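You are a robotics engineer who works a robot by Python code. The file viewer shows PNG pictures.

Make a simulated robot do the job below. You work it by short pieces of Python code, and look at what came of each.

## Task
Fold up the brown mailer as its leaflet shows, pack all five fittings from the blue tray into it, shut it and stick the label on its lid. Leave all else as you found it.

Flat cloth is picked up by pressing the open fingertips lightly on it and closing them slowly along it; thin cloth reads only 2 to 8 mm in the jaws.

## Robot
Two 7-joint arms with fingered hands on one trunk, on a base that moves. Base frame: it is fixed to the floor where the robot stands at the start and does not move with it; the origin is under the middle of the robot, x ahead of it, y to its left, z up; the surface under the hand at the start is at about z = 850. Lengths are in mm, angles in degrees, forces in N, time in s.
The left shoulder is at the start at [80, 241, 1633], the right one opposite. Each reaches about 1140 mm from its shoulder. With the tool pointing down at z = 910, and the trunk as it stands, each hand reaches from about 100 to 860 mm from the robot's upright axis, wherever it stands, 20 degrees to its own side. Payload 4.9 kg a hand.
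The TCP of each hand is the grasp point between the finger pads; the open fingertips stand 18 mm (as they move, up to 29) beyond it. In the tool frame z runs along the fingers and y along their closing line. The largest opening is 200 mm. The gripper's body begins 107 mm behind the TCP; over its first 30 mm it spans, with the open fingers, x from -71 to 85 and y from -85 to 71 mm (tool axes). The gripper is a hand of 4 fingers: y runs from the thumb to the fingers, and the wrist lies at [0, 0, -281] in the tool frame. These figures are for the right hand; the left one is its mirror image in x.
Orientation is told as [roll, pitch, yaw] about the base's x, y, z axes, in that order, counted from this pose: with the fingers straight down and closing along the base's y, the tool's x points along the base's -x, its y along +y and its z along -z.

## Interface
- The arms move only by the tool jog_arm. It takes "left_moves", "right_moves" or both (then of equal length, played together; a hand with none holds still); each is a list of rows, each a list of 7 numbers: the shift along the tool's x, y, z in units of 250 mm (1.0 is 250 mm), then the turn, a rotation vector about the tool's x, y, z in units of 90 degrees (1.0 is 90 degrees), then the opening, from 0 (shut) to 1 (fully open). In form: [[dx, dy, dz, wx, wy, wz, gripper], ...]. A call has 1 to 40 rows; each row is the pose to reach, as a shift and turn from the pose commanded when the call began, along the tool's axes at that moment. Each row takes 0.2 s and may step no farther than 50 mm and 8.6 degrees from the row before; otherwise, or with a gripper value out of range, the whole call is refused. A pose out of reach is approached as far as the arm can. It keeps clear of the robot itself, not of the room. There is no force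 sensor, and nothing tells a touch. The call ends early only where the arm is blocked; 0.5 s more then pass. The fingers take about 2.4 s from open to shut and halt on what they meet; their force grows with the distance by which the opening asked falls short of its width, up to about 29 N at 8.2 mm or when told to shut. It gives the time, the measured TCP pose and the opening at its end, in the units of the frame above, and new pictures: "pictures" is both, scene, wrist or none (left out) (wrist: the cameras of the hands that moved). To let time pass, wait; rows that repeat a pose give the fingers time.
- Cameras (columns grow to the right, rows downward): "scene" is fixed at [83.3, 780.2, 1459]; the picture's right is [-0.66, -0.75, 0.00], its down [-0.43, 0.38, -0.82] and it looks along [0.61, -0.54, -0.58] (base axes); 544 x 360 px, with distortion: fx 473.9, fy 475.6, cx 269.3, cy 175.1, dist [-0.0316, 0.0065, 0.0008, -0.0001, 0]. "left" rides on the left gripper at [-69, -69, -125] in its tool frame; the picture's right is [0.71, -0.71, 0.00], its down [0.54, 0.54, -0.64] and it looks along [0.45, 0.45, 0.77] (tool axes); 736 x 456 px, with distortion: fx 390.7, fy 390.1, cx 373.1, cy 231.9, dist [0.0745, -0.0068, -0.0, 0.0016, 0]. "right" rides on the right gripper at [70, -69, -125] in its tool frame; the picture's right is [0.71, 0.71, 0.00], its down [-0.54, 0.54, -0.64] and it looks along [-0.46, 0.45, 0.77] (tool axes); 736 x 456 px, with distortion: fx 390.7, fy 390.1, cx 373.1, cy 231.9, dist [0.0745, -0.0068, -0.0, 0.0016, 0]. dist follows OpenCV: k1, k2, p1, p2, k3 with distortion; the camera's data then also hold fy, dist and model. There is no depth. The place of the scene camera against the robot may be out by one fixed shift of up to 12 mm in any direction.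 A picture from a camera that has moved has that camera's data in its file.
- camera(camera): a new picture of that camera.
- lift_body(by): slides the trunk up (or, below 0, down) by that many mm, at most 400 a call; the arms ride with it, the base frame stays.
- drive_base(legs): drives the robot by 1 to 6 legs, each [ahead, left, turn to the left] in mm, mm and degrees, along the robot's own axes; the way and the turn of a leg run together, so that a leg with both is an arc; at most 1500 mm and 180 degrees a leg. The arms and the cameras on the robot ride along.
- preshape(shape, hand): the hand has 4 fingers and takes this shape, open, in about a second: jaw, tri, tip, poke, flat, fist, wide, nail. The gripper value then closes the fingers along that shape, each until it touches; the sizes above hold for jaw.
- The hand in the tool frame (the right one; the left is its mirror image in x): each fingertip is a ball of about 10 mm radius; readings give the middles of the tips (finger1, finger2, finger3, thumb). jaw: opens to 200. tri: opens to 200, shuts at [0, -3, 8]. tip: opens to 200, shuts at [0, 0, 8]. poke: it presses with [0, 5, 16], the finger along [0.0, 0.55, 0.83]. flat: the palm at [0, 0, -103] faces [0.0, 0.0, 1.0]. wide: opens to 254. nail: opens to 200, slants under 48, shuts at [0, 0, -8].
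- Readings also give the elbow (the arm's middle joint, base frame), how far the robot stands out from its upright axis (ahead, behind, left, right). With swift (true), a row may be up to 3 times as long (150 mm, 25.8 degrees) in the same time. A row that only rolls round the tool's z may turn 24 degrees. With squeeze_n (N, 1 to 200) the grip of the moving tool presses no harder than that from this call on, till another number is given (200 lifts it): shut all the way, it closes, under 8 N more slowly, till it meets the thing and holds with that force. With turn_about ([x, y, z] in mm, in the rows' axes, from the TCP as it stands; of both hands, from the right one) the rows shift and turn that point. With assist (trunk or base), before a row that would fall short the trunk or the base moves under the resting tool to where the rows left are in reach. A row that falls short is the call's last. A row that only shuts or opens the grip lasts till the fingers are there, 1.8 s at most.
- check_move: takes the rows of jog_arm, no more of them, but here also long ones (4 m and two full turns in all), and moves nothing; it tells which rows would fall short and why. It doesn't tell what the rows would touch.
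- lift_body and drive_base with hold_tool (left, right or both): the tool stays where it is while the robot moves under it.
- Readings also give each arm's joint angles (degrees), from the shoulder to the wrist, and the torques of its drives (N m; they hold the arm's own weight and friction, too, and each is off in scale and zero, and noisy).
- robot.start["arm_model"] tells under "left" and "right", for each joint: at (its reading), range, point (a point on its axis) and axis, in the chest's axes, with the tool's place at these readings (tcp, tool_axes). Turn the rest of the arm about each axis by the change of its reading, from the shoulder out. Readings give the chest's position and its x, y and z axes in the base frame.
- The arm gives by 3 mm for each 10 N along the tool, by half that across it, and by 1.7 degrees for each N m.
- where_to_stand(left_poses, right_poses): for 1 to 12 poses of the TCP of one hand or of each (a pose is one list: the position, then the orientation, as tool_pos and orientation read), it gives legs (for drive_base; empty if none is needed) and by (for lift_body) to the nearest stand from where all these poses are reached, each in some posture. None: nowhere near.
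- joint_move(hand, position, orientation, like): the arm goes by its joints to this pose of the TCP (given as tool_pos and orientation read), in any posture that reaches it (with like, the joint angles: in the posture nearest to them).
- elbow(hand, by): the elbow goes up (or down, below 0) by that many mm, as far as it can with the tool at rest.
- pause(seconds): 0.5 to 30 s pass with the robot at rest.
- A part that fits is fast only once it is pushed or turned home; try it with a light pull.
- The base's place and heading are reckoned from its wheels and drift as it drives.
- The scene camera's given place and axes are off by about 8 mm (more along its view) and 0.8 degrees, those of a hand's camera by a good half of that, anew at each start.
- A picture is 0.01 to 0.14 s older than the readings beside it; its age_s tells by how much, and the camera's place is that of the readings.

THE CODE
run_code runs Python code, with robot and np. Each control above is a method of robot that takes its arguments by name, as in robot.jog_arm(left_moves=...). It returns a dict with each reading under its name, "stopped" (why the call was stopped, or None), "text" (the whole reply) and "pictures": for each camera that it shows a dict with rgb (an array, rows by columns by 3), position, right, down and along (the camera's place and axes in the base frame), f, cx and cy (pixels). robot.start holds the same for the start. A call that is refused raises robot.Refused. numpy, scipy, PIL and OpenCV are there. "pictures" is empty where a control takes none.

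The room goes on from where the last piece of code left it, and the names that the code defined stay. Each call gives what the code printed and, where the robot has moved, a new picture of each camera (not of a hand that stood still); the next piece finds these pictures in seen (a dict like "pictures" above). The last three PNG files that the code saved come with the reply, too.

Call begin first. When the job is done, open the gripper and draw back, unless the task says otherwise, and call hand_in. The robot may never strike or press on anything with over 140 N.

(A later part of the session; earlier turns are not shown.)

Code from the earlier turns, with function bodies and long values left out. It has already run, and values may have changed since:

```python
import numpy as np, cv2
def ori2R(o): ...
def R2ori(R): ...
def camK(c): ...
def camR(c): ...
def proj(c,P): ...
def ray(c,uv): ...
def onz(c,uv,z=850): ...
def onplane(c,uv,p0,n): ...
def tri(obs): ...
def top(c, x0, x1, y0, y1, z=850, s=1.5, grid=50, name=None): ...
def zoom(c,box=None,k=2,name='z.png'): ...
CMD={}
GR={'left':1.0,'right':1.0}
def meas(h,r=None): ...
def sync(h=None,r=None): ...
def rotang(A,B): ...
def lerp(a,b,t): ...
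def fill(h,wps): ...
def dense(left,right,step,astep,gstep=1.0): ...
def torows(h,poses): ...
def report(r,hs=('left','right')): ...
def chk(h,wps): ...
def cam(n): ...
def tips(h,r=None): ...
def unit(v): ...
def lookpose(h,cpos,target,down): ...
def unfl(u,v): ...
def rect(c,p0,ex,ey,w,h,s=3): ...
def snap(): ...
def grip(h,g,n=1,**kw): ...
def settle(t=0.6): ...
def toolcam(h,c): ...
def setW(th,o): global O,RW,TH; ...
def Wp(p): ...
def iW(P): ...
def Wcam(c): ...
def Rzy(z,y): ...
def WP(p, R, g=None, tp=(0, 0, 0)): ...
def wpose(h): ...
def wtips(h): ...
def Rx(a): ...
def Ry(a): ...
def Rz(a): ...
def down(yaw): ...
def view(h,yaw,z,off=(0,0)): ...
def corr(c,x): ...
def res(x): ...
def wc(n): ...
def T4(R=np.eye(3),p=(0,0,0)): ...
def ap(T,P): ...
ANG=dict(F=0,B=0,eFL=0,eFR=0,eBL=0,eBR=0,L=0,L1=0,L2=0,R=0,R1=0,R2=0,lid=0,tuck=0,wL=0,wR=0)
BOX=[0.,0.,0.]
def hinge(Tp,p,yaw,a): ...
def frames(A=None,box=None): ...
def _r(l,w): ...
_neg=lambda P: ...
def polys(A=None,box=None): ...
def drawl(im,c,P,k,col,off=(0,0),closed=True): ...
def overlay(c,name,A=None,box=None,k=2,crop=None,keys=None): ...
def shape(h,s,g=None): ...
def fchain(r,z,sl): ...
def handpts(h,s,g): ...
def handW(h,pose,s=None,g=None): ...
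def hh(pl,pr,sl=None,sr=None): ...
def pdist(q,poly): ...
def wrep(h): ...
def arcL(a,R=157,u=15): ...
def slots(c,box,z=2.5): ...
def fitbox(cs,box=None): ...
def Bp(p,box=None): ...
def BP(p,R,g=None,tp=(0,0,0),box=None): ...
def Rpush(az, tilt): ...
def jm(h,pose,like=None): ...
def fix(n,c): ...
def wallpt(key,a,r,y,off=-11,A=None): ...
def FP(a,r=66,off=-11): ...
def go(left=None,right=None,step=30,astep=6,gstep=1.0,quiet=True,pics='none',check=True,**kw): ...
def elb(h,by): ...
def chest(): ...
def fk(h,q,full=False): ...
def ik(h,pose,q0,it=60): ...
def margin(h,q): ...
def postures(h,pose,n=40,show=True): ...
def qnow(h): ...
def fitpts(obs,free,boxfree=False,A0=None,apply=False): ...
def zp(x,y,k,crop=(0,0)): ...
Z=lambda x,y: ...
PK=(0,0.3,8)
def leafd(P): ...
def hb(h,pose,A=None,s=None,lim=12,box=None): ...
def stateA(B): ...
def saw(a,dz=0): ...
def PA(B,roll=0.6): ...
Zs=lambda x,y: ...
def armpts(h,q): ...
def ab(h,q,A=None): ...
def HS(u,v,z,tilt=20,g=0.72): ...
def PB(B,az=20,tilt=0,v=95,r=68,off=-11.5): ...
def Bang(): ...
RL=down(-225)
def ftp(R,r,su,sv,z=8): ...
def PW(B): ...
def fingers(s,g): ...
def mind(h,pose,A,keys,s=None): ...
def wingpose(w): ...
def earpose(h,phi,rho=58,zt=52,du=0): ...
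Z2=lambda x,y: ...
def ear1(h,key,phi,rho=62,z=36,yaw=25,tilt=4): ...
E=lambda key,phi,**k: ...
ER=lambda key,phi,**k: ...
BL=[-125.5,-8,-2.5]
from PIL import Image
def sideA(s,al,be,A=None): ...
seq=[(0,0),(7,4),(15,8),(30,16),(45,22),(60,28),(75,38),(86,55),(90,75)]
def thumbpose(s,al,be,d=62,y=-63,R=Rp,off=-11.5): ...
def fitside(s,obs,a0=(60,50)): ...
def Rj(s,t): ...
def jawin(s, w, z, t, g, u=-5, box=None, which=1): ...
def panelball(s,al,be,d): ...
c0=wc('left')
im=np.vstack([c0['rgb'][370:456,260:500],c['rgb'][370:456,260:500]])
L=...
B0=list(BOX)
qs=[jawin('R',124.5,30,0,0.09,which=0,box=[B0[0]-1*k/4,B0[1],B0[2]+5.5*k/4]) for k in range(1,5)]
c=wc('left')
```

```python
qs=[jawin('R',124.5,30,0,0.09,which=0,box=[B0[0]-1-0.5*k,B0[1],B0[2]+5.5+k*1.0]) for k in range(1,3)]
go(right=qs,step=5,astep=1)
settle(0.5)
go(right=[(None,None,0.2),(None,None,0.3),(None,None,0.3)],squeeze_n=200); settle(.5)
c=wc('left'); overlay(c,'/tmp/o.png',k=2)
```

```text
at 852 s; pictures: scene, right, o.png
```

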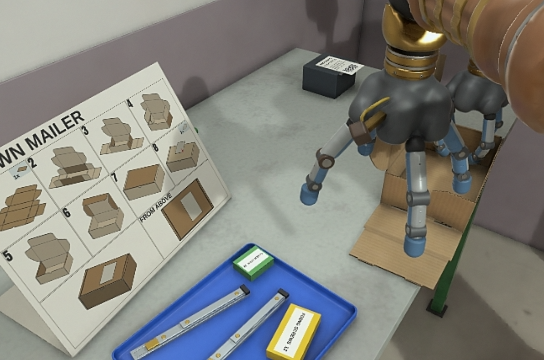

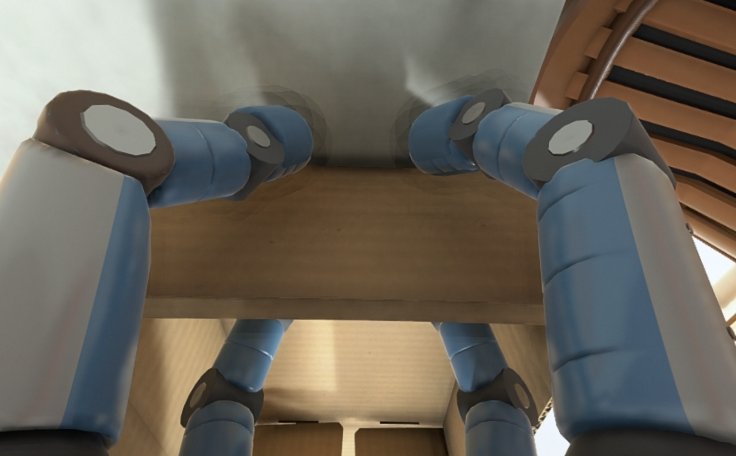

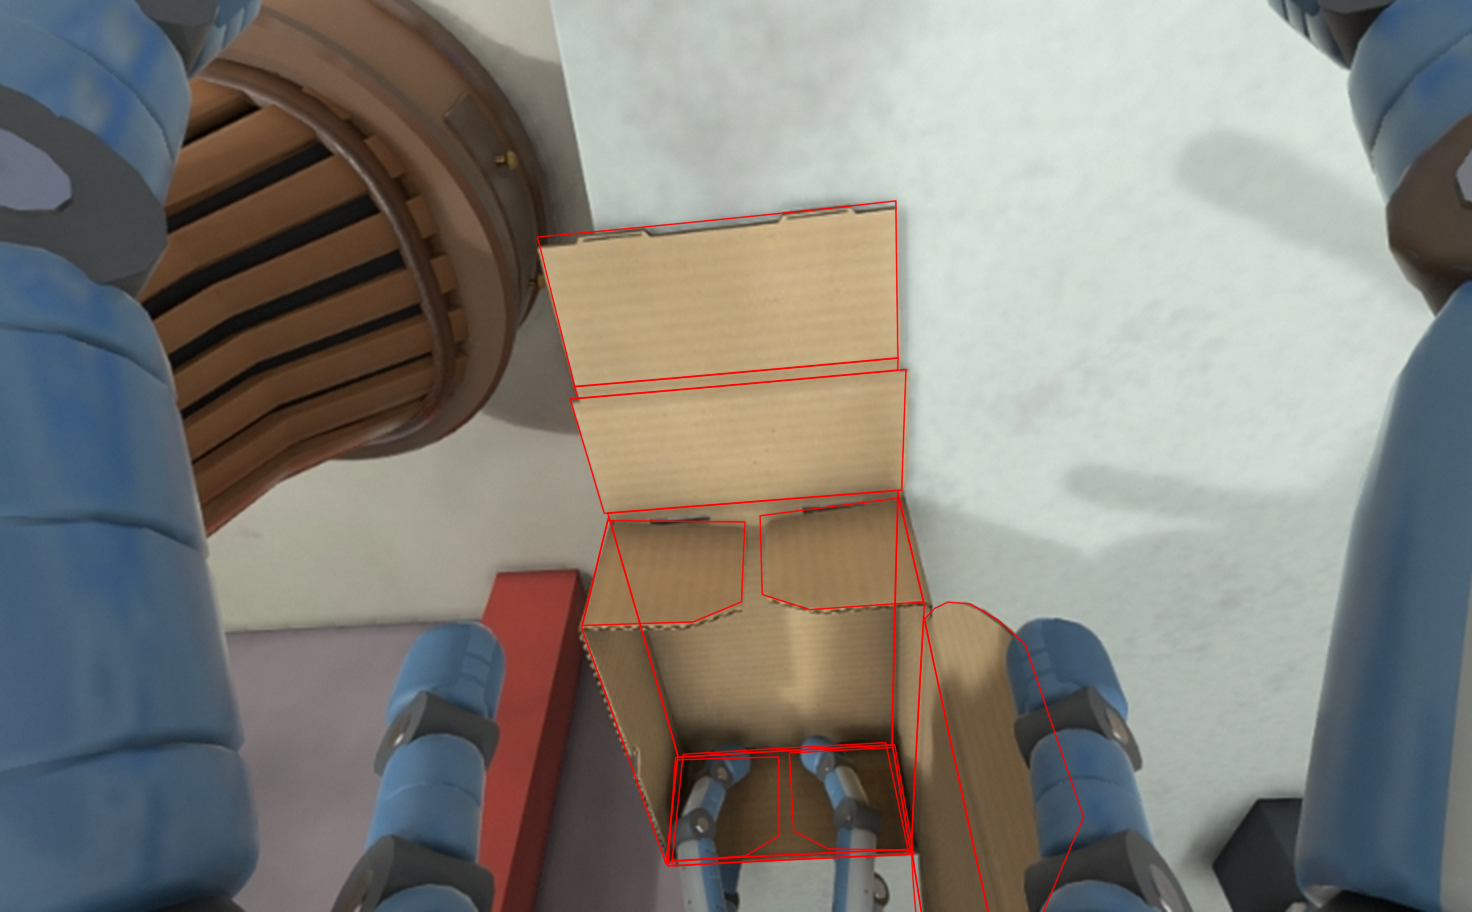

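```python
c=wc('left')
print('edge',onz(c,np.array([590,215])/2,0),onz(c,np.array([555,30])/2,0))
fitpts([(c,'L2',(76.5,76),np.array([540,245])/2),(c,'L2',(76.5,-76),np.array([896,207])/2),(c,'L',(78.5,81),np.array([573,401])/2),(c,'L',(78.5,-81),np.array([907,372])/2)],[],boxfree=True)
print(ap(frames()['L2'],[62,63,0]))
```

```text
edge [[-190.5   286.03    0.  ]] [[-190.29  353.71    0.  ]]
{} [-122.9  -10.3    3. ] res 2.1
[-200.91  264.73    1.5 ]
at 852 s; pictures: none, as the robot has not moved
```

```python
BOX[:]=[-123.5,-9.5,3.0]
Rr=down(45)
H=[jawin('R',124.5,115,0,0.3,which=0),BP([0,-110,125],Rr,0.08),BP([2,-52,120],Rr,0.08),BP([6,-52,40],Rr,0.08),BP([8,-52,16.5],Rr,0.08)]
for q in H: print(hb('right',q,None,'jaw'))
RpL=Rz(BOX[2])@Rpush(-90,45)
pre=[WP([-235,320,90],RpL,1.0,PK),WP([-244,266,30],RpL,1.0,PK),WP([-240,266,-16],RpL,1.0,PK),WP([-203,265,-15],RpL,1.0,PK)]
for q in pre: print(hb('left',q,None,'poke'))
print(R2ori(RpL), rotang(RpL,CMD['left'][1]))
print(chk('left',[BP([-20,370,200],RL,1.0)]+pre+[thumbpose('L',al,be,y=63,R=RpL)[0] for al,be in seq])['text'][:300])
```

```text
['tuck:body 12']
['lid:body 9', 'tuck:body 7', 'wR:body 12']
['lid:body 5', 'tuck:body 5']
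['lid:body 2']
['floor:f1.2 -4', 'floor:f2.2 -4', 'floor:f3.2 -4', 'floor:f4.2 -4', 'lid:body 0', 'table:f1.2 -2']
[]
[]
['table:f4.2 -26']
['L2:f3.1 12', 'L2:f4.2 3', 'table:f4.2 -25', 'TRAY:body 8']
[  45.    0. -177.] 58.433068377727125
every row is in reach
left fingertips at the last pose, as now bent (base frame): [[258.0, -2.0, 964.0], [384.0, -49.0, 1042.0], [470.0, 54.0, 963.0], [343.0, 101.0, 886.0]]
every row is in reach
left fingertips at the last pose, as now bent (base frame): [[258.0, -2.0, 964.0], [384.0, -49.0, 1042.0], [470.0, 54.0, 963.0], [343.0, 101.0, 886.0]]
at 852 s; pictures: scene
```

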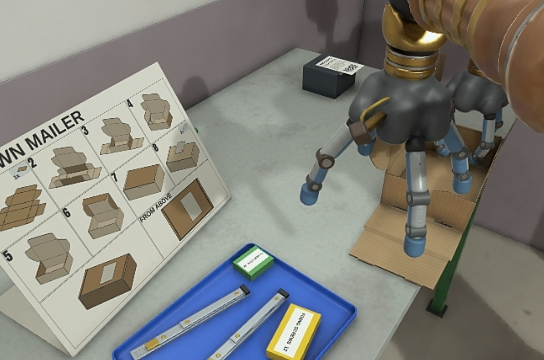

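```python
go(right=H[:1],step=20)
go(right=H[1:],step=20)
settle(0.5); wrep('right')
go(left=[BP([-20,370,200],RL,1.0)])
shape('left','poke',1.0)
go(left=pre[:3])
settle(.5); wrep('left')
c=wc('left'); overlay(c,'/tmp/o.png',k=2)
```

```text
right meas [-115.4  -61.6   22.1] cmd [-112.8  -61.    16.5] 0.4deg w 17.2 tips [[-128.2, -74.7, 14.0], [-128.4, -50.9, 15.4], [-103.9, -48.8, 15.2], [-103.1, -72.9, 14.4]]
left meas [-239.8  271.6   -9.9] cmd [-240.3  271.9  -10.6] 0.2deg w 0.1 tips [[-275.0, 296.5, 16.5], [-239.9, 274.2, 40.4], [-206.0, 300.2, 16.3], [-239.6, 265.9, -15.6]]
at 865 s; pictures: scene, right, left, o.png
```

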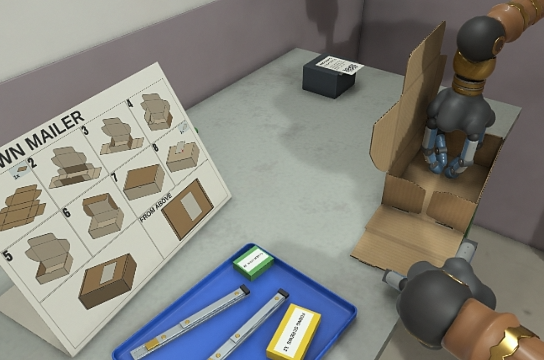

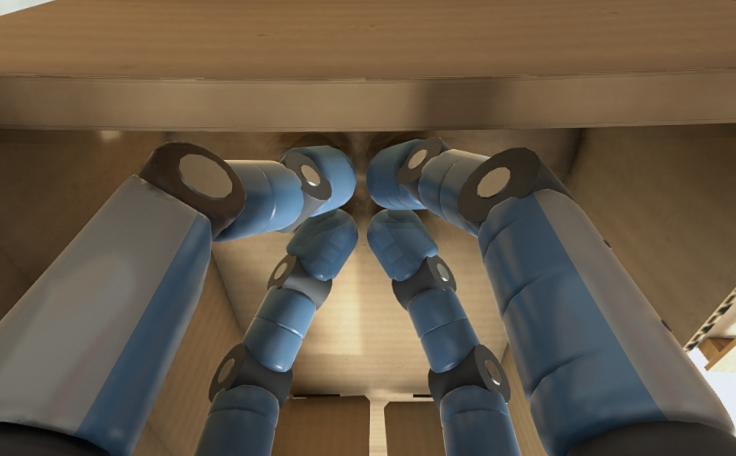

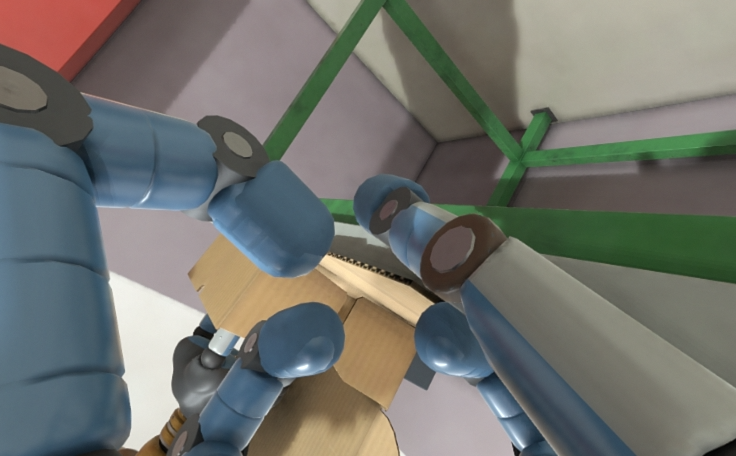

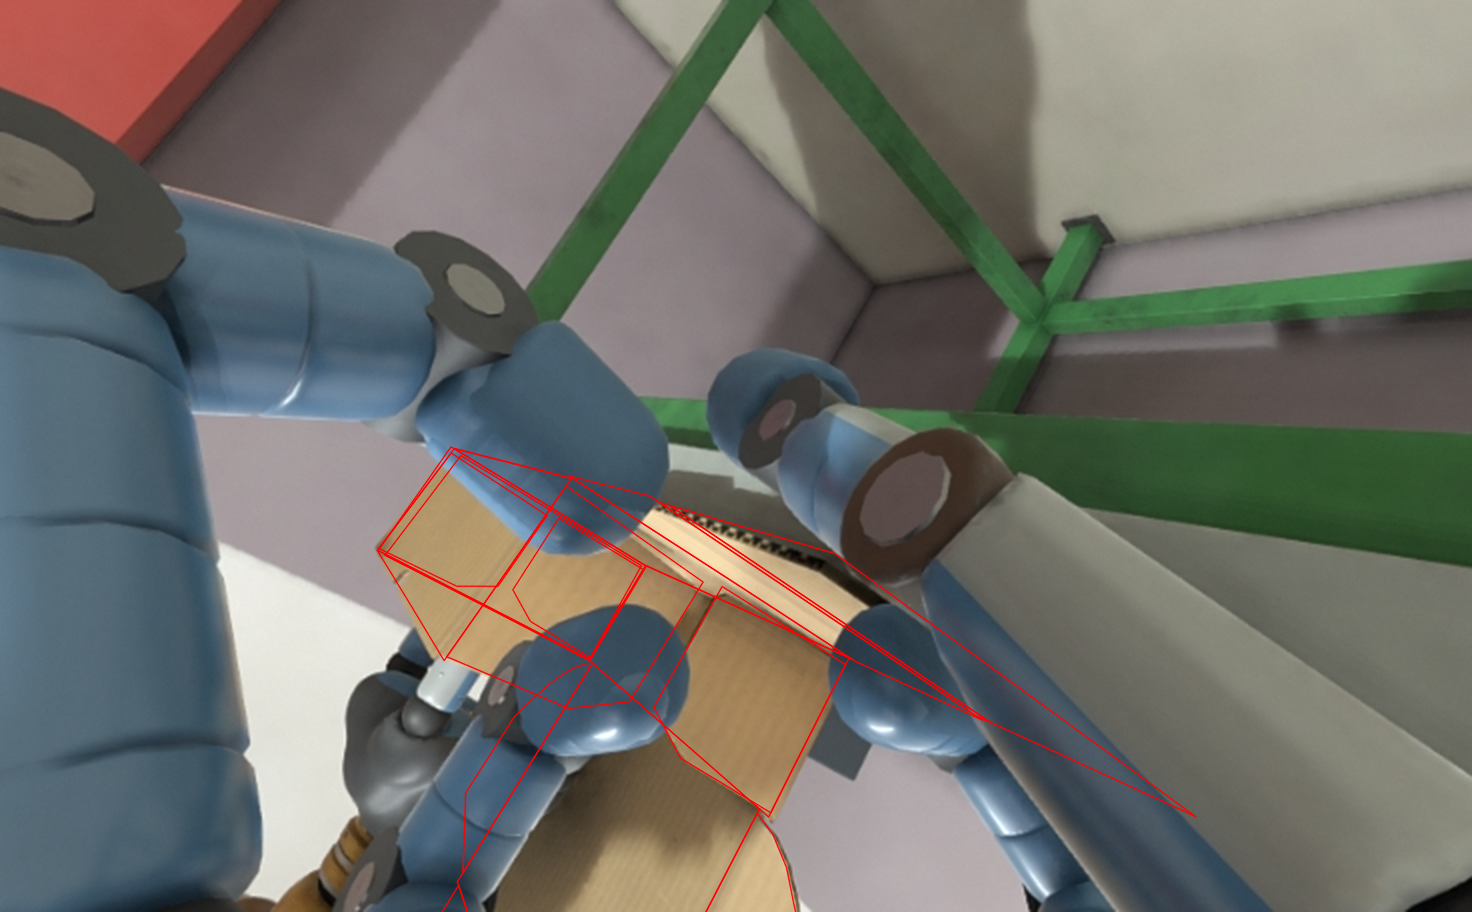

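```python
go(left=[WP([-202.5,265,-15],RpL,1.0,PK)],step=15)
settle(.5); wrep('left')
go(left=[thumbpose('L',al,be,y=y,R=RpL)[0] for al,be,y in [(0,0,64),(8,3,63),(16,5,62),(32,9,60),(47,13,57)]],step=12)
settle(.5); wrep('left'); wrep('right')
c=wc('left'); overlay(c,'/tmp/o.png',sideA('L',47,13),k=2)
```

```text
left meas [-202.4  271.4   -8.2] cmd [-202.8  270.9   -9.6] 0.2deg w 0.1 tips [[-237.6, 296.3, 18.2], [-202.5, 274.0, 42.1], [-168.6, 300.0, 18.0], [-202.2, 265.7, -13.9]]
left meas [-192.6  219.9  118.7] cmd [-192.6  219.7  117.9] 0.2deg w 0.1 tips [[-227.8, 244.8, 145.1], [-192.7, 222.4, 169.0], [-158.8, 248.4, 144.9], [-192.1, 213.7, 113.1]]
right meas [-114.5  -59.6   22.1] cmd [-112.8  -61.    16.5] 0.2deg w 16.8 tips [[-127.0, -72.6, 13.3], [-126.9, -47.9, 14.3], [-103.0, -45.5, 13.9], [-102.2, -70.6, 13.3]]
at 871 s; pictures: scene, left, o.png
```

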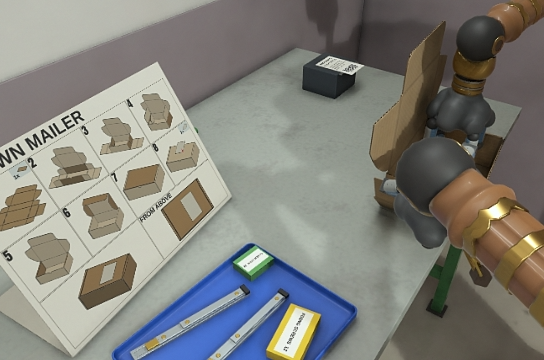

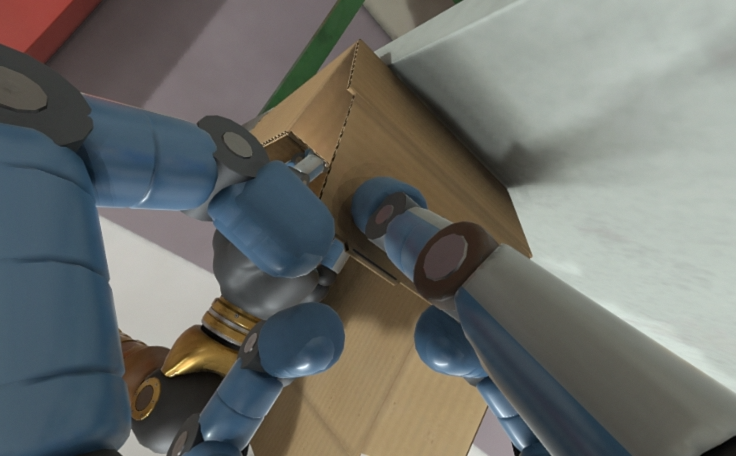

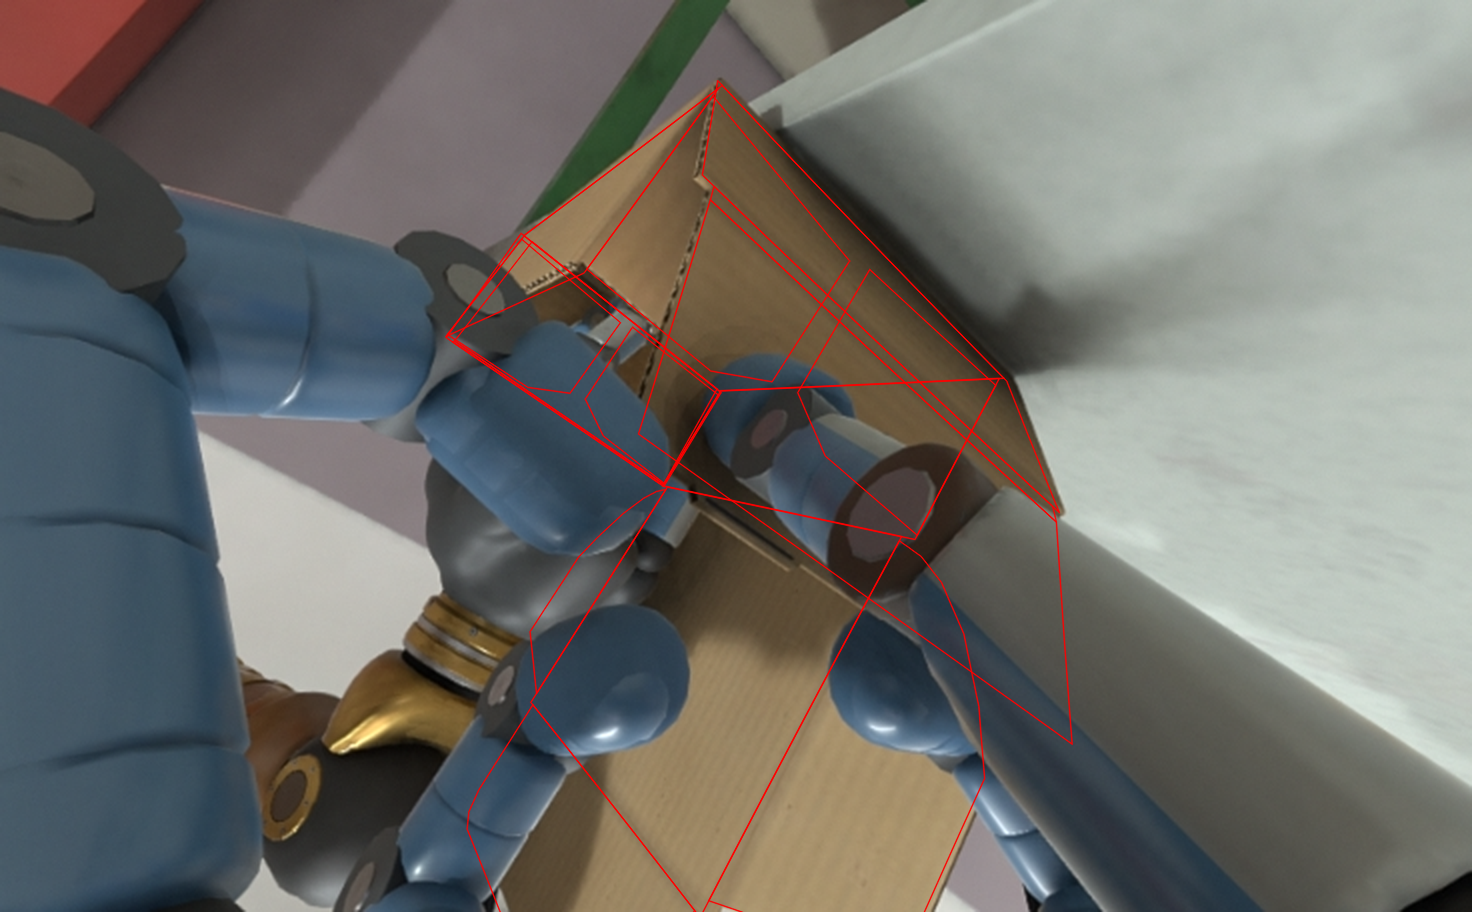

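```python
psL=[]
for al,be,t,y in [(56,15,45,55),(65,17,45,55),(74,20,45,52),(82,22,45,50),(88,25,45,45),(90,35,45,45),(90,50,42,45),(90,65,38,45),(90,80,35,45),(90,90,34,45)]:
    R=Rz(BOX[2])@Rpush(-90,t)
    q,p=thumbpose('L',al,be,y=y,R=R,d=60); psL.append(q)
    print(al,be,p.round(0),hb('left',q,sideA('L',al,be),'poke'),hh(q,CMD['right']+(GR['right'],),'poke','jaw'))
go(left=psL[:8],step=11)
settle(.5); wrep('left'); wrep('right')
c=wc('left'); overlay(c,'/tmp/o.png',sideA('L',90,65),k=2)
```

```text
56 15 [-189.  193.  126.] ['L2:f4.2 0'] (178, 'f2.1', 'body')
65 17 [-188.  170.  137.] ['L2:f4.2 0'] (160, 'f2.1', 'body')
74 20 [-184.  145.  145.] ['L2:f4.2 0'] (136, 'f4.2', 'body')
82 22 [-181.  123.  147.] ['L2:f4.2 0'] (114, 'f4.2', 'body')
88 25 [-175.  105.  147.] ['L2:f4.2 0'] (95, 'f4.2', 'body')
90 35 [-174.   89.  142.] ['L2:f4.2 0'] (80, 'f4.2', 'body')
90 50 [-173.   74.  134.] ['L2:f4.2 0'] (66, 'f2.1', 'body')
90 65 [-172.   63.  122.] ['L2:f4.2 0'] (48, 'f2.1', 'body')
90 80 [-172.   54.  107.] ['L2:f4.2 0'] (34, 'f2.1', 'body')
90 90 [-172.   51.   96.] ['L2:f4.2 0'] (27, 'f2.1', 'body')
left meas [-172.    67.2  129.9] cmd [-172.6   67.9  127.8] 0.2deg w 0.1 tips [[-207.1, 88.5, 159.3], [-171.8, 63.6, 180.2], [-138.1, 92.4, 159.2], [-171.8, 61.9, 124.0]]
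right meas [-114.3  -59.6   22.1] cmd [-112.8  -61.    16.5] 0.2deg w 15.9 tips [[-126.7, -72.7, 13.3], [-127.9, -47.9, 13.6], [-102.4, -46.3, 13.8], [-100.0, -72.5, 14.5]]
at 876 s; pictures: scene, left, o.png
```

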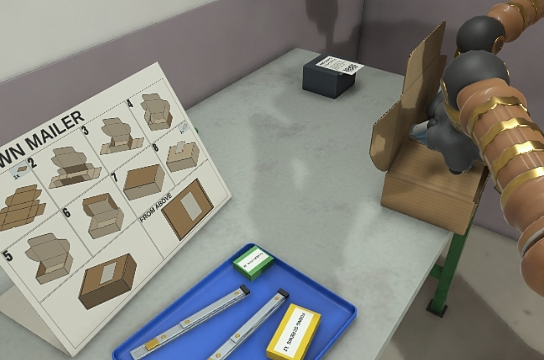

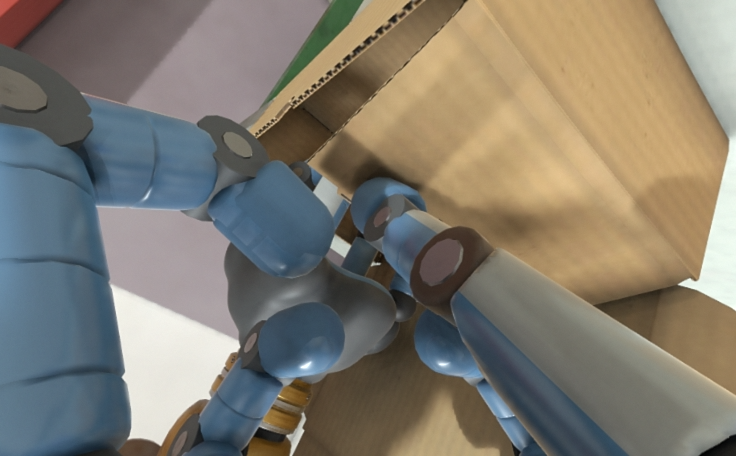

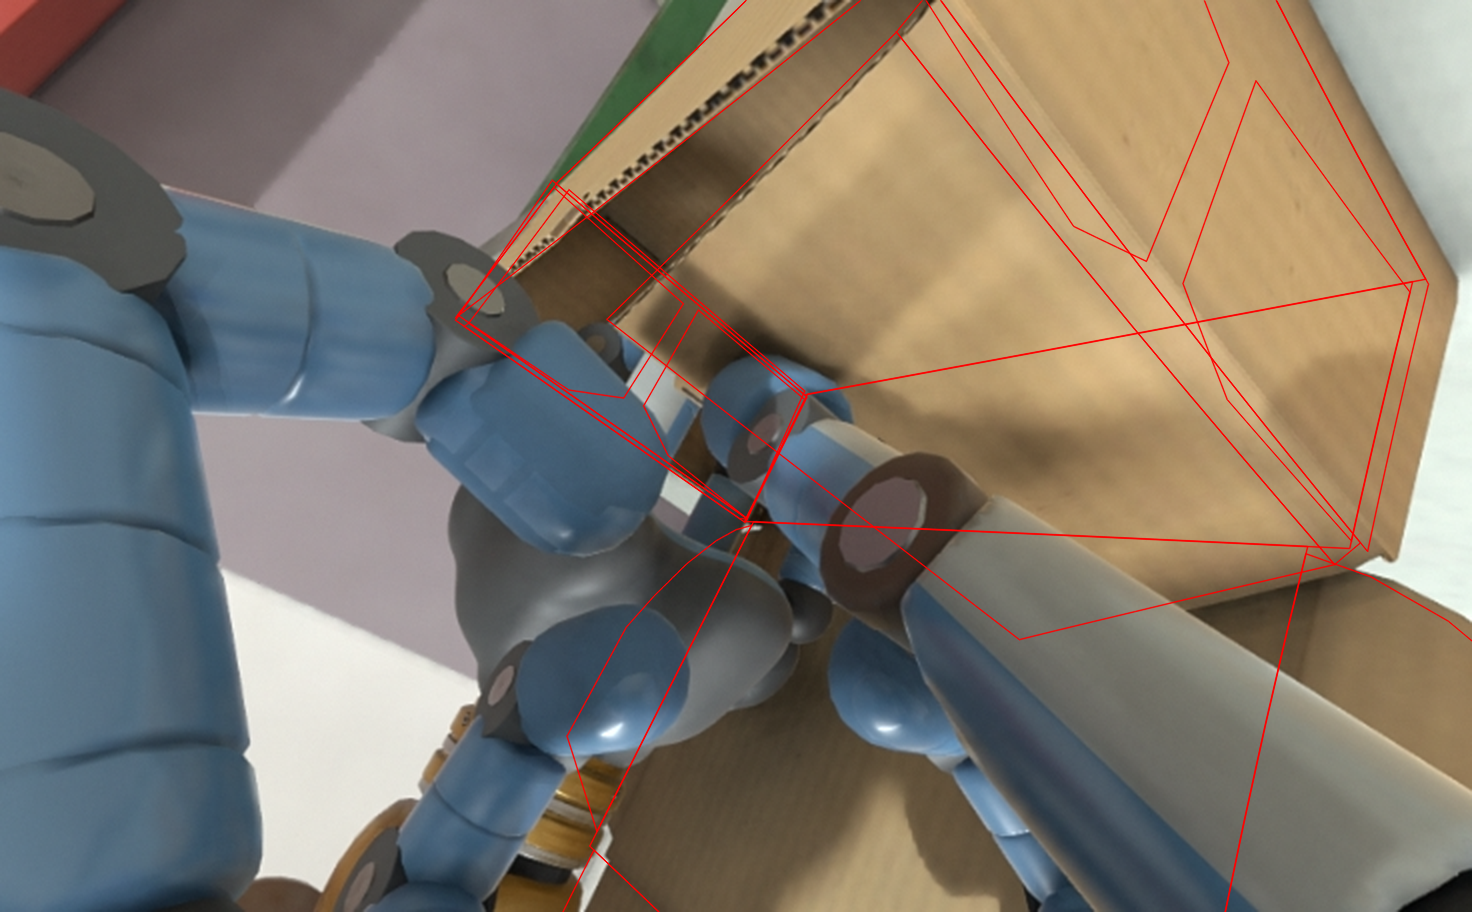

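```python
BOX[1]=-7.0
q=[thumbpose('L',90,be,y=45,R=Rz(BOX[2])@Rpush(-90,t),d=60)[0] for be,t in [(65,38),(80,35),(92,34),(80,35),(65,38),(50,42)]]
go(left=q[:3],step=10); settle(.5); wrep('left')
go(left=q[3:]+[thumbpose('L',al,be,y=45,d=60,R=RpL)[0] for al,be in [(80,45),(70,42),(60,40),(50,36),(40,30)]],step=20)
go(left=[WP([-170,290,140],RpL,1.0,PK),BP([-10,350,190],RL,1.0)])
shape('left','jaw',1.0); settle(.5)
c=wc('left'); overlay(c,'/tmp/o.png',sideA('L',66,51),k=2)
```

```text
left meas [-172.7   57.3  102. ] cmd [-172.    57.9  100.7] 0.2deg w 0.1 tips [[-207.6, 76.7, 133.1], [-172.1, 50.4, 151.9], [-138.6, 80.6, 132.6], [-172.6, 51.8, 96.2]]
at 888 s; pictures: scene, left, o.png
```

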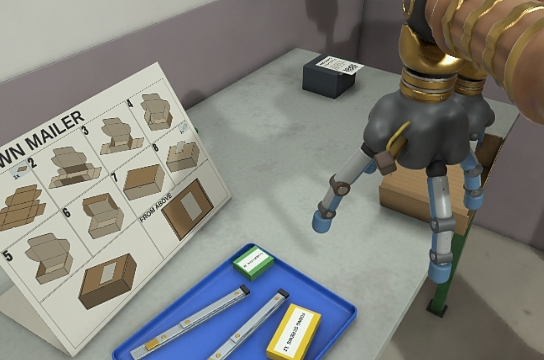

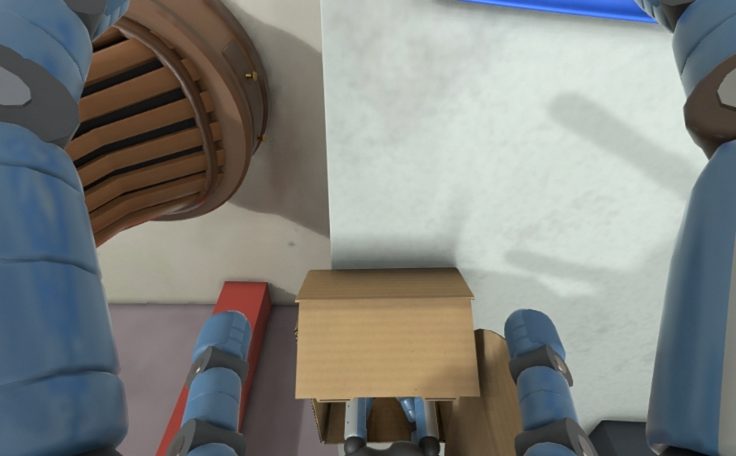

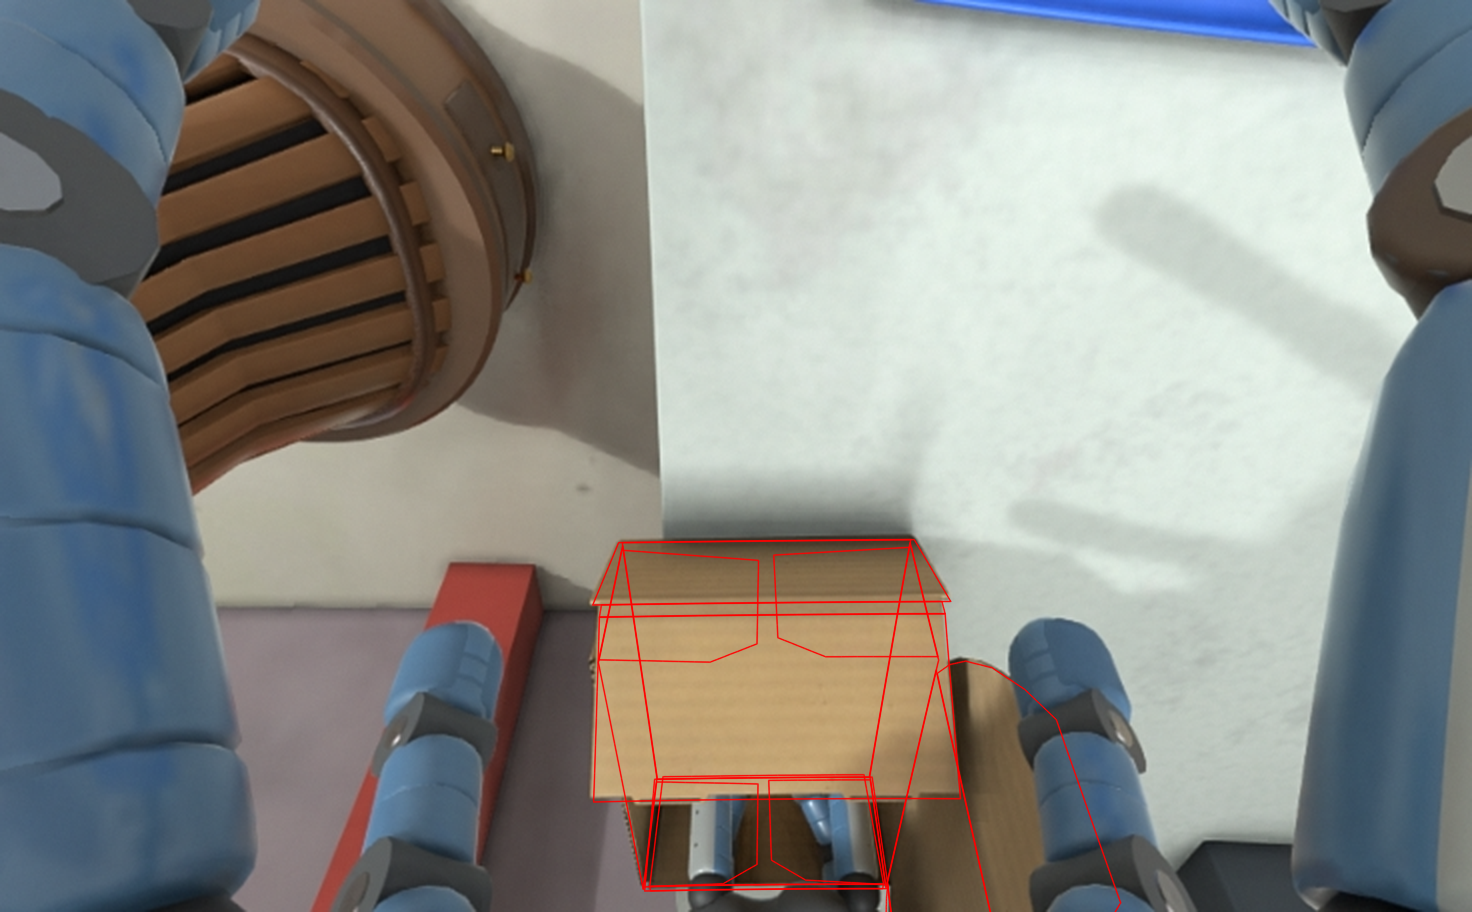

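```python
ANG.update(L=66,L1=25.5,L2=25.5)
path=[(165,147,25),(144,137,25),(113,136,25),(88,128,22),(77,115,16),(72,101,11),(71,87,10)]
for w,z,t in path[3:]+[(70.5,42,8)]:
    q=jawin('L',w,z,t,0.42); print([x for x in hb('left',q,sideA('L',90,100),'jaw') if x[0] not in 'Le'],hh(q,CMD['right']+(GR['right'],),'jaw','jaw'))
go(left=[jawin('L',230,175,15,0.42)])
grip('left',0.42)
go(left=[jawin('L',w,z,t,0.42) for w,z,t in path],step=12)
settle(0.5); wrep('left'); wrep('right')
c=wc('left'); overlay(c,'/tmp/o.png',sideA('L',90,100),k=2)
```

```text
[] (64, 'f3.2', 'body')
[] (53, 'f3.1', 'body')
[] (44, 'f3.1', 'body')
[] (42, 'f3.1', 'body')
[] (46, 'f3.0', 'body')
left meas [-134.3   99.8   91.7] cmd [-134.2  101.2   88.5] 0.2deg w 83.1 tips [[-172.4, 132.0, 77.8], [-168.9, 60.7, 90.0], [-94.8, 64.0, 90.6], [-99.0, 136.1, 77.5]]
right meas [-114.3  -60.8   22.7] cmd [-112.8  -61.    16.5] 0.2deg w 15.5 tips [[-126.6, -74.3, 14.5], [-126.4, -50.3, 14.6], [-101.8, -47.1, 15.1], [-100.5, -72.7, 15.1]]
at 895 s; pictures: scene, left, o.png
```

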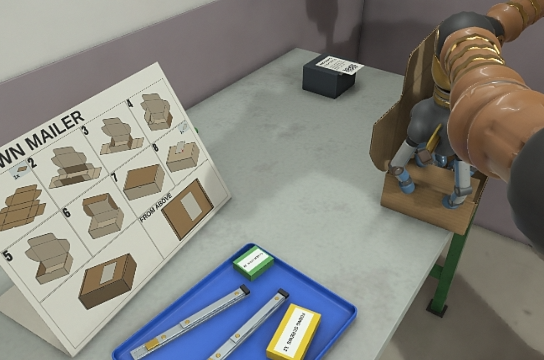

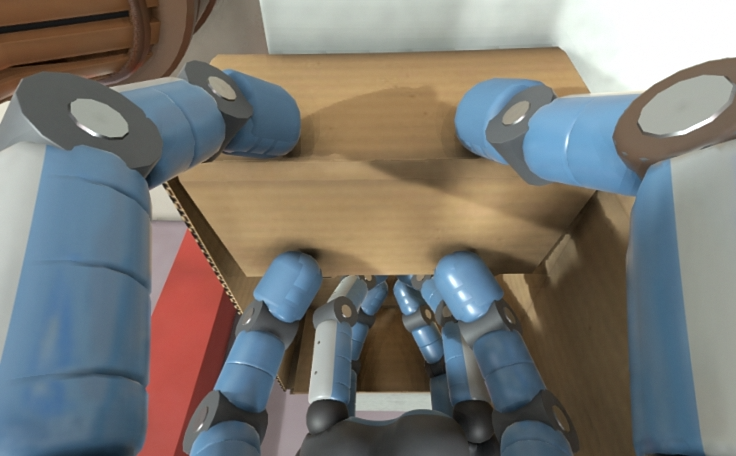

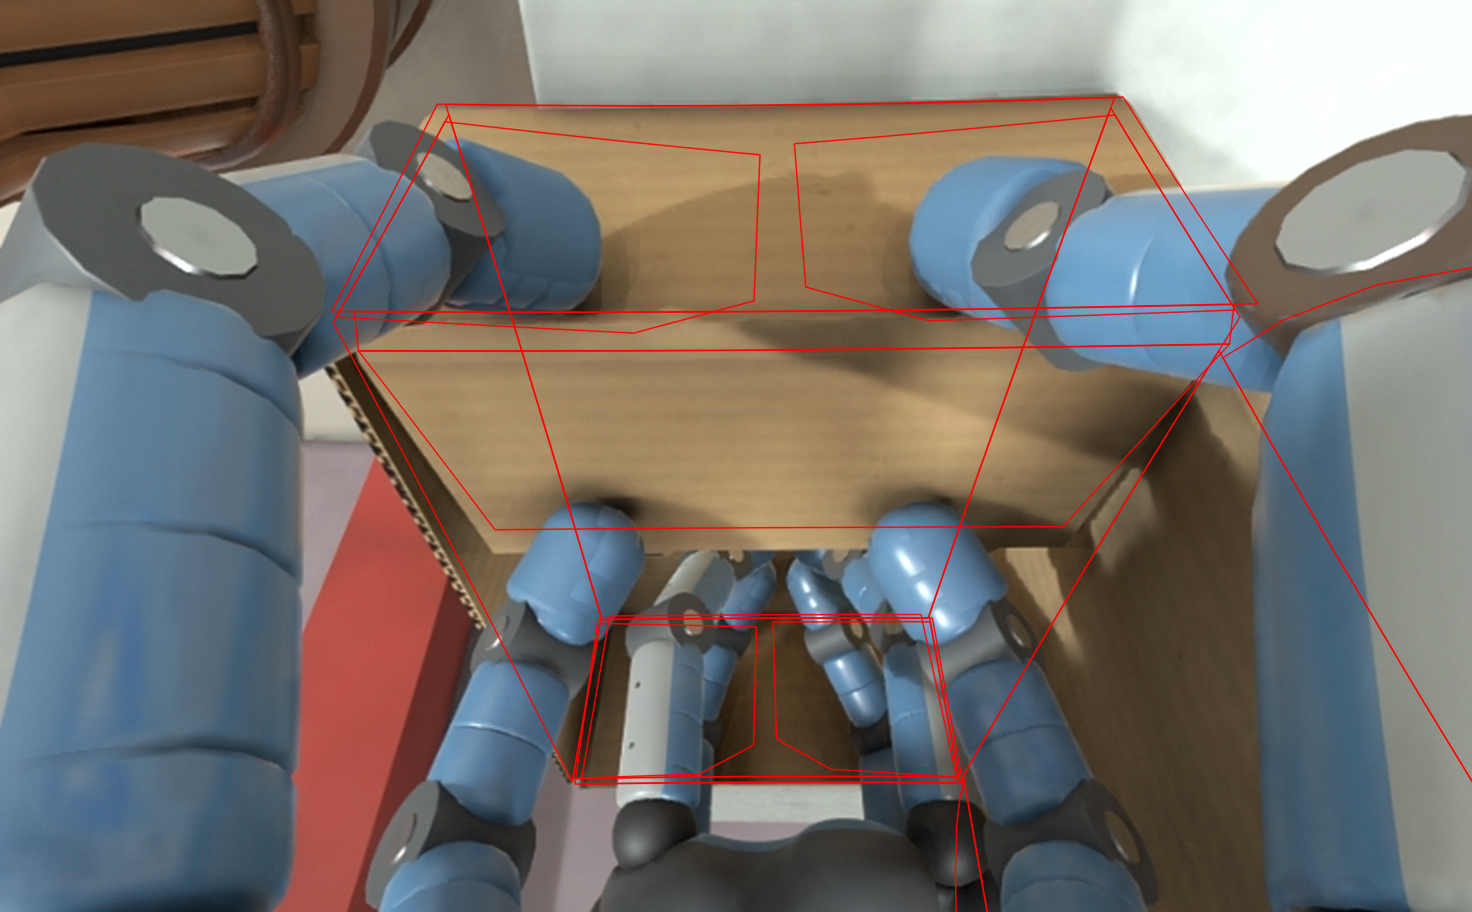

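```python
path=[(71.5,68,10),(71.5,52,9),(71.5,39,8)]
go(left=[jawin('L',w,z,t,0.42) for w,z,t in path],step=8)
settle(0.5); wrep('left')
c1=wc('right')
path=[(143,26,8,0.39),(143,25,7,0.36),(143,24,7,0.33),(142.5,24,6,0.30),(142.5,24,6,0.27),(142,23,5,0.24),(142,22,5,0.21)]
go(left=[jawin('L',w,z,t,g,which=-1) for w,z,t,g in path],step=8,squeeze_n=200)
settle(1); wrep('left')
c2=wc('right')
im=np.vstack([c1['rgb'][330:456,240:500],c2['rgb'][330:456,240:500]])
Image.fromarray(im).resize((260*4,252*4),Image.LANCZOS).save('/tmp/o2.png')
```

```text
left meas [-134.1  100.1   46.6] cmd [-134.2  101.6   41.8] 0.2deg w 83.7 tips [[-172.3, 132.7, 33.9], [-168.6, 59.8, 44.1], [-94.6, 64.3, 44.2], [-99.0, 136.8, 33.6]]
left meas [-135.5  111.2   33.7] cmd [-134.8  113.4   31.9] 0.2deg w 58.5 tips [[-156.3, 129.3, 29.2], [-153.0, 88.9, 31.9], [-115.4, 90.6, 32.4], [-115.1, 133.1, 29.1]]
at 900 s; pictures: scene, left, o2.png
```

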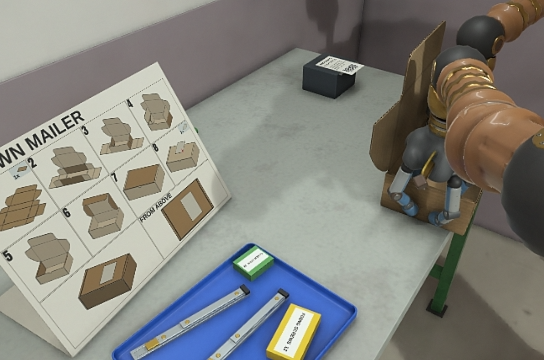

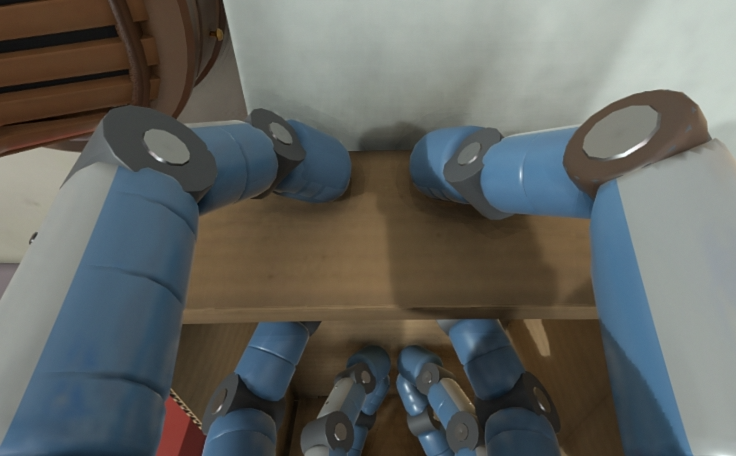

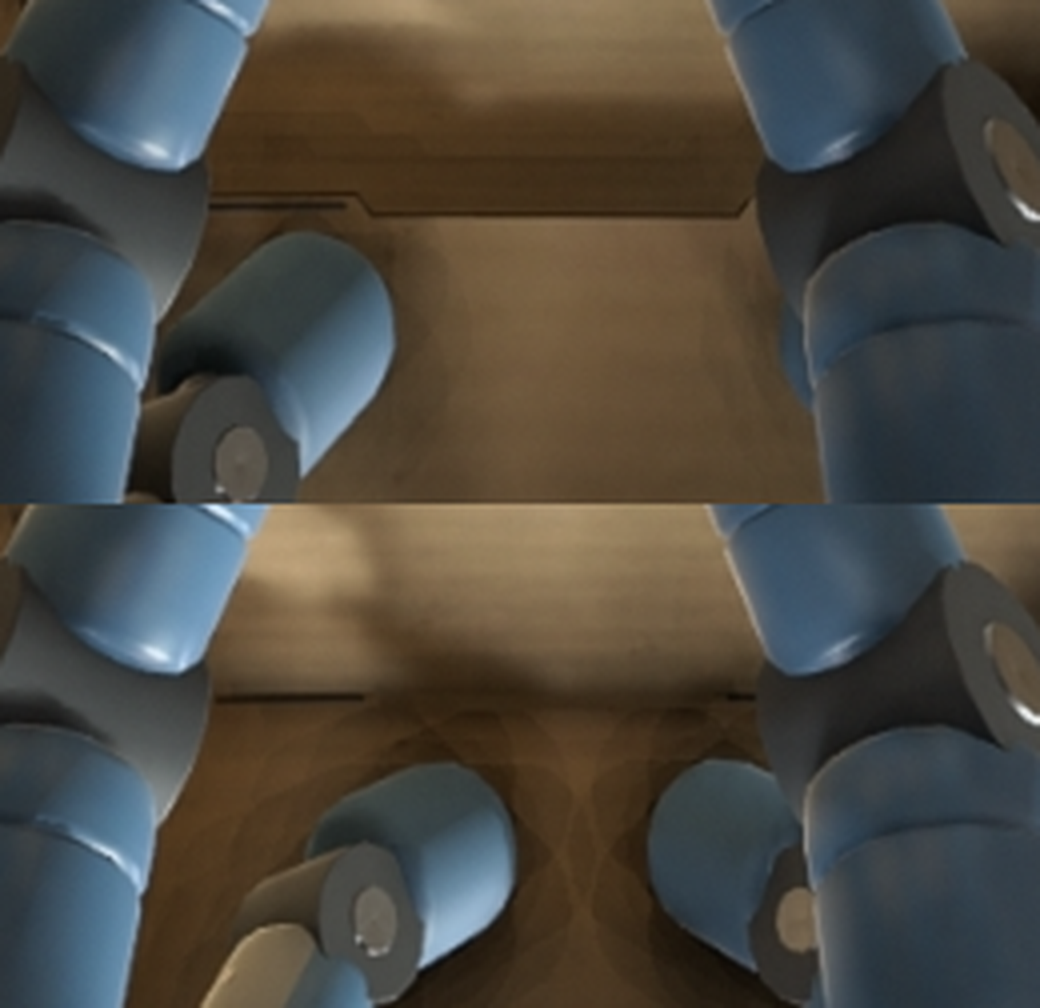

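```python
path=[(142,19,3,0.21),(142,18,2,0.18),(141.5,18,2,0.15),(141.5,18,2,0.12),(141.5,18,2,0.12)]
go(left=[jawin('L',w,z,t,g,which=-1) for w,z,t,g in path],step=8)
settle(1); wrep('left')
c1=wc('right')
go(left=[jawin('L',125.5,21,2,g,which=0) for g in (0.16,0.2,0.25,0.3,0.3)],step=8)
go(left=[jawin('L',125.5,70,2,0.3,which=0)],step=15)
settle(1); wrep('left')
c2=wc('right')
im=np.vstack([c1['rgb'][330:456,240:500],c2['rgb'][330:456,240:500]])
Image.fromarray(im).resize((260*4,252*4),Image.LANCZOS).save('/tmp/o2.png')
```

```text
!! err left [ 1.   -5.41  5.06] 0.8
left meas [-134.5  117.5   28.2] cmd [-135.1  118.8   26.5] 0.3deg w 42.7 tips [[-142.4, 129.9, 30.0], [-140.9, 104.5, 29.8], [-125.8, 106.1, 29.8], [-123.3, 130.8, 28.1]]
left meas [-134.1  117.2   78.5] cmd [-135.1  118.3   78. ] 0.2deg w 59.9 tips [[-164.1, 142.6, 69.9], [-160.0, 88.1, 71.5], [-105.1, 90.7, 72.0], [-107.6, 146.8, 69.1]]
at 909 s; pictures: scene, left, o2.png
```

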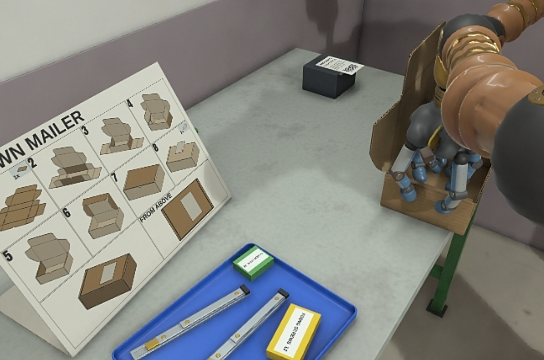

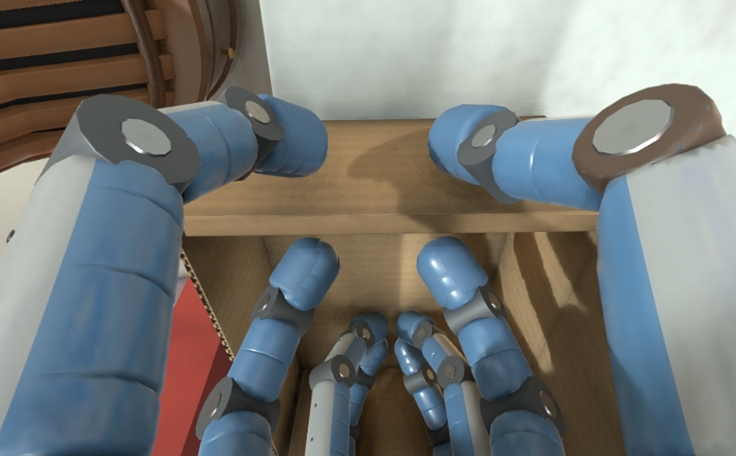

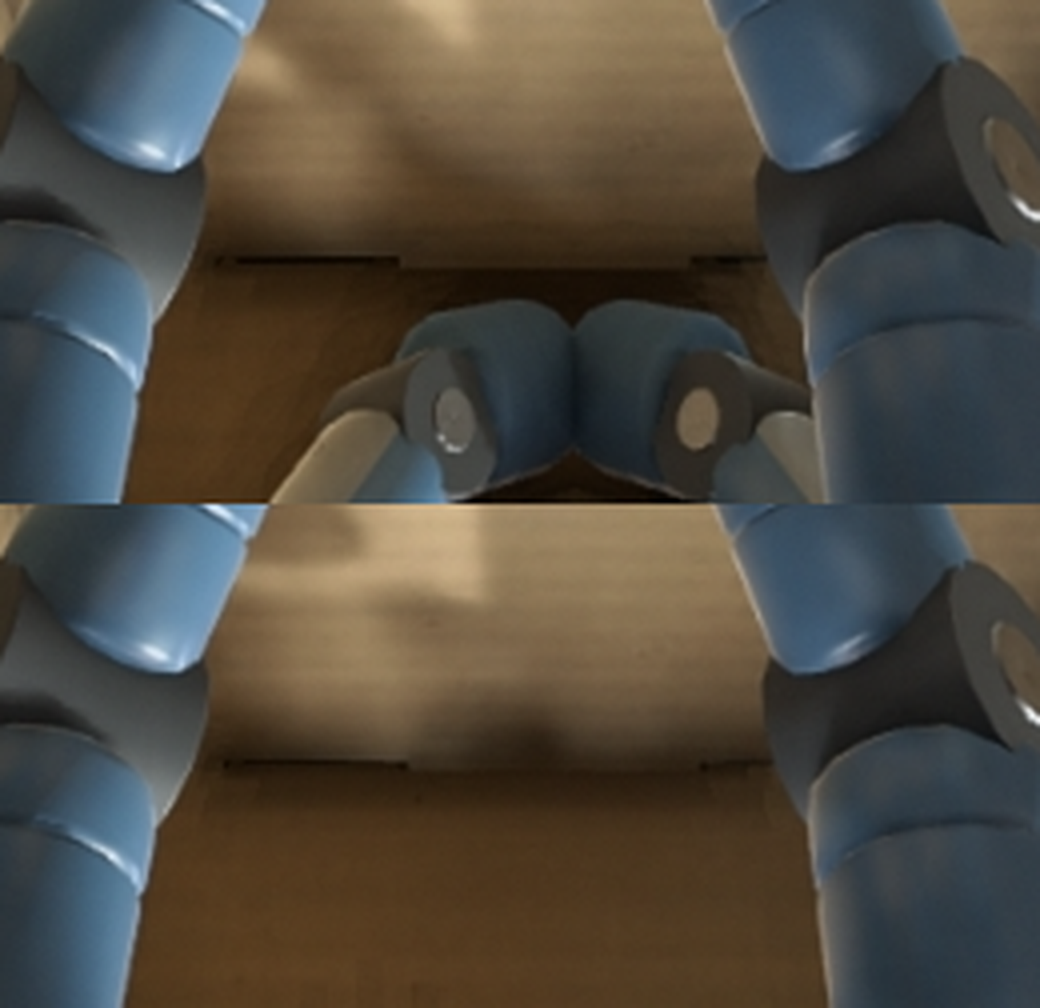

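```python
ANG.update(L=90,L1=90,L2=90,eFL=90,eBL=90,F=89)
go(right=[BP([4,-52,40],Rr,0.08),BP([0,-55,120],Rr,0.08),BP([-3,-124.5,125],Rr,0.08)],step=20)
grip('right',0.3)
go(right=[jawin('R',124.5,40,0,0.3,which=0)],left=[jawin('L',125,37,0,0.3,which=0)],step=15)
gs=(0.24,0.18,0.13,0.09,0.09)
go(right=[(None,None,g) for g in gs],left=[(None,None,g) for g in gs],squeeze_n=12)
settle(1); wrep('left'); wrep('right')
B0=np.array(BOX); B1=np.array([-60,-7,0.])
bs=[list(B0+(B1-B0)*k/8) for k in range(1,9)]
go(right=[jawin('R',124.5,41,0,0.09,which=0,box=b) for b in bs],left=[jawin('L',125,38,0,0.09,which=0,box=b) for b in bs],step=10)
settle(.5); BOX[:]=list(B1)
gs=(0.2,0.3,0.3)
go(right=[(None,None,g) for g in gs],left=[(None,None,g) for g in gs],squeeze_n=200)
go(right=[jawin('R',124.5,125,0,0.3,which=0)],left=[jawin('L',125,125,0,0.3,which=0)],step=20)
settle(.5)
c=wc('left'); overlay(c,'/tmp/o.png',k=2)
c=wc('right'); overlay(c,'/tmp/o2.png',k=2)
```

```text
left meas [-133.8  117.4   47.5] cmd [-135.   117.6   45. ] 0.4deg w 21.9 tips [[-144.9, 129.2, 42.6], [-143.7, 104.3, 40.9], [-122.3, 106.7, 42.3], [-122.0, 129.7, 42.1]]
right meas [-122.4 -133.2   46.3] cmd [-122.  -131.6   48. ] 0.4deg w 21.0 tips [[-132.9, -145.9, 40.4], [-132.4, -121.6, 40.3], [-111.8, -121.0, 39.8], [-109.8, -145.4, 40.4]]
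at 925 s; pictures: scene, right, left, o.png, o2.png
```

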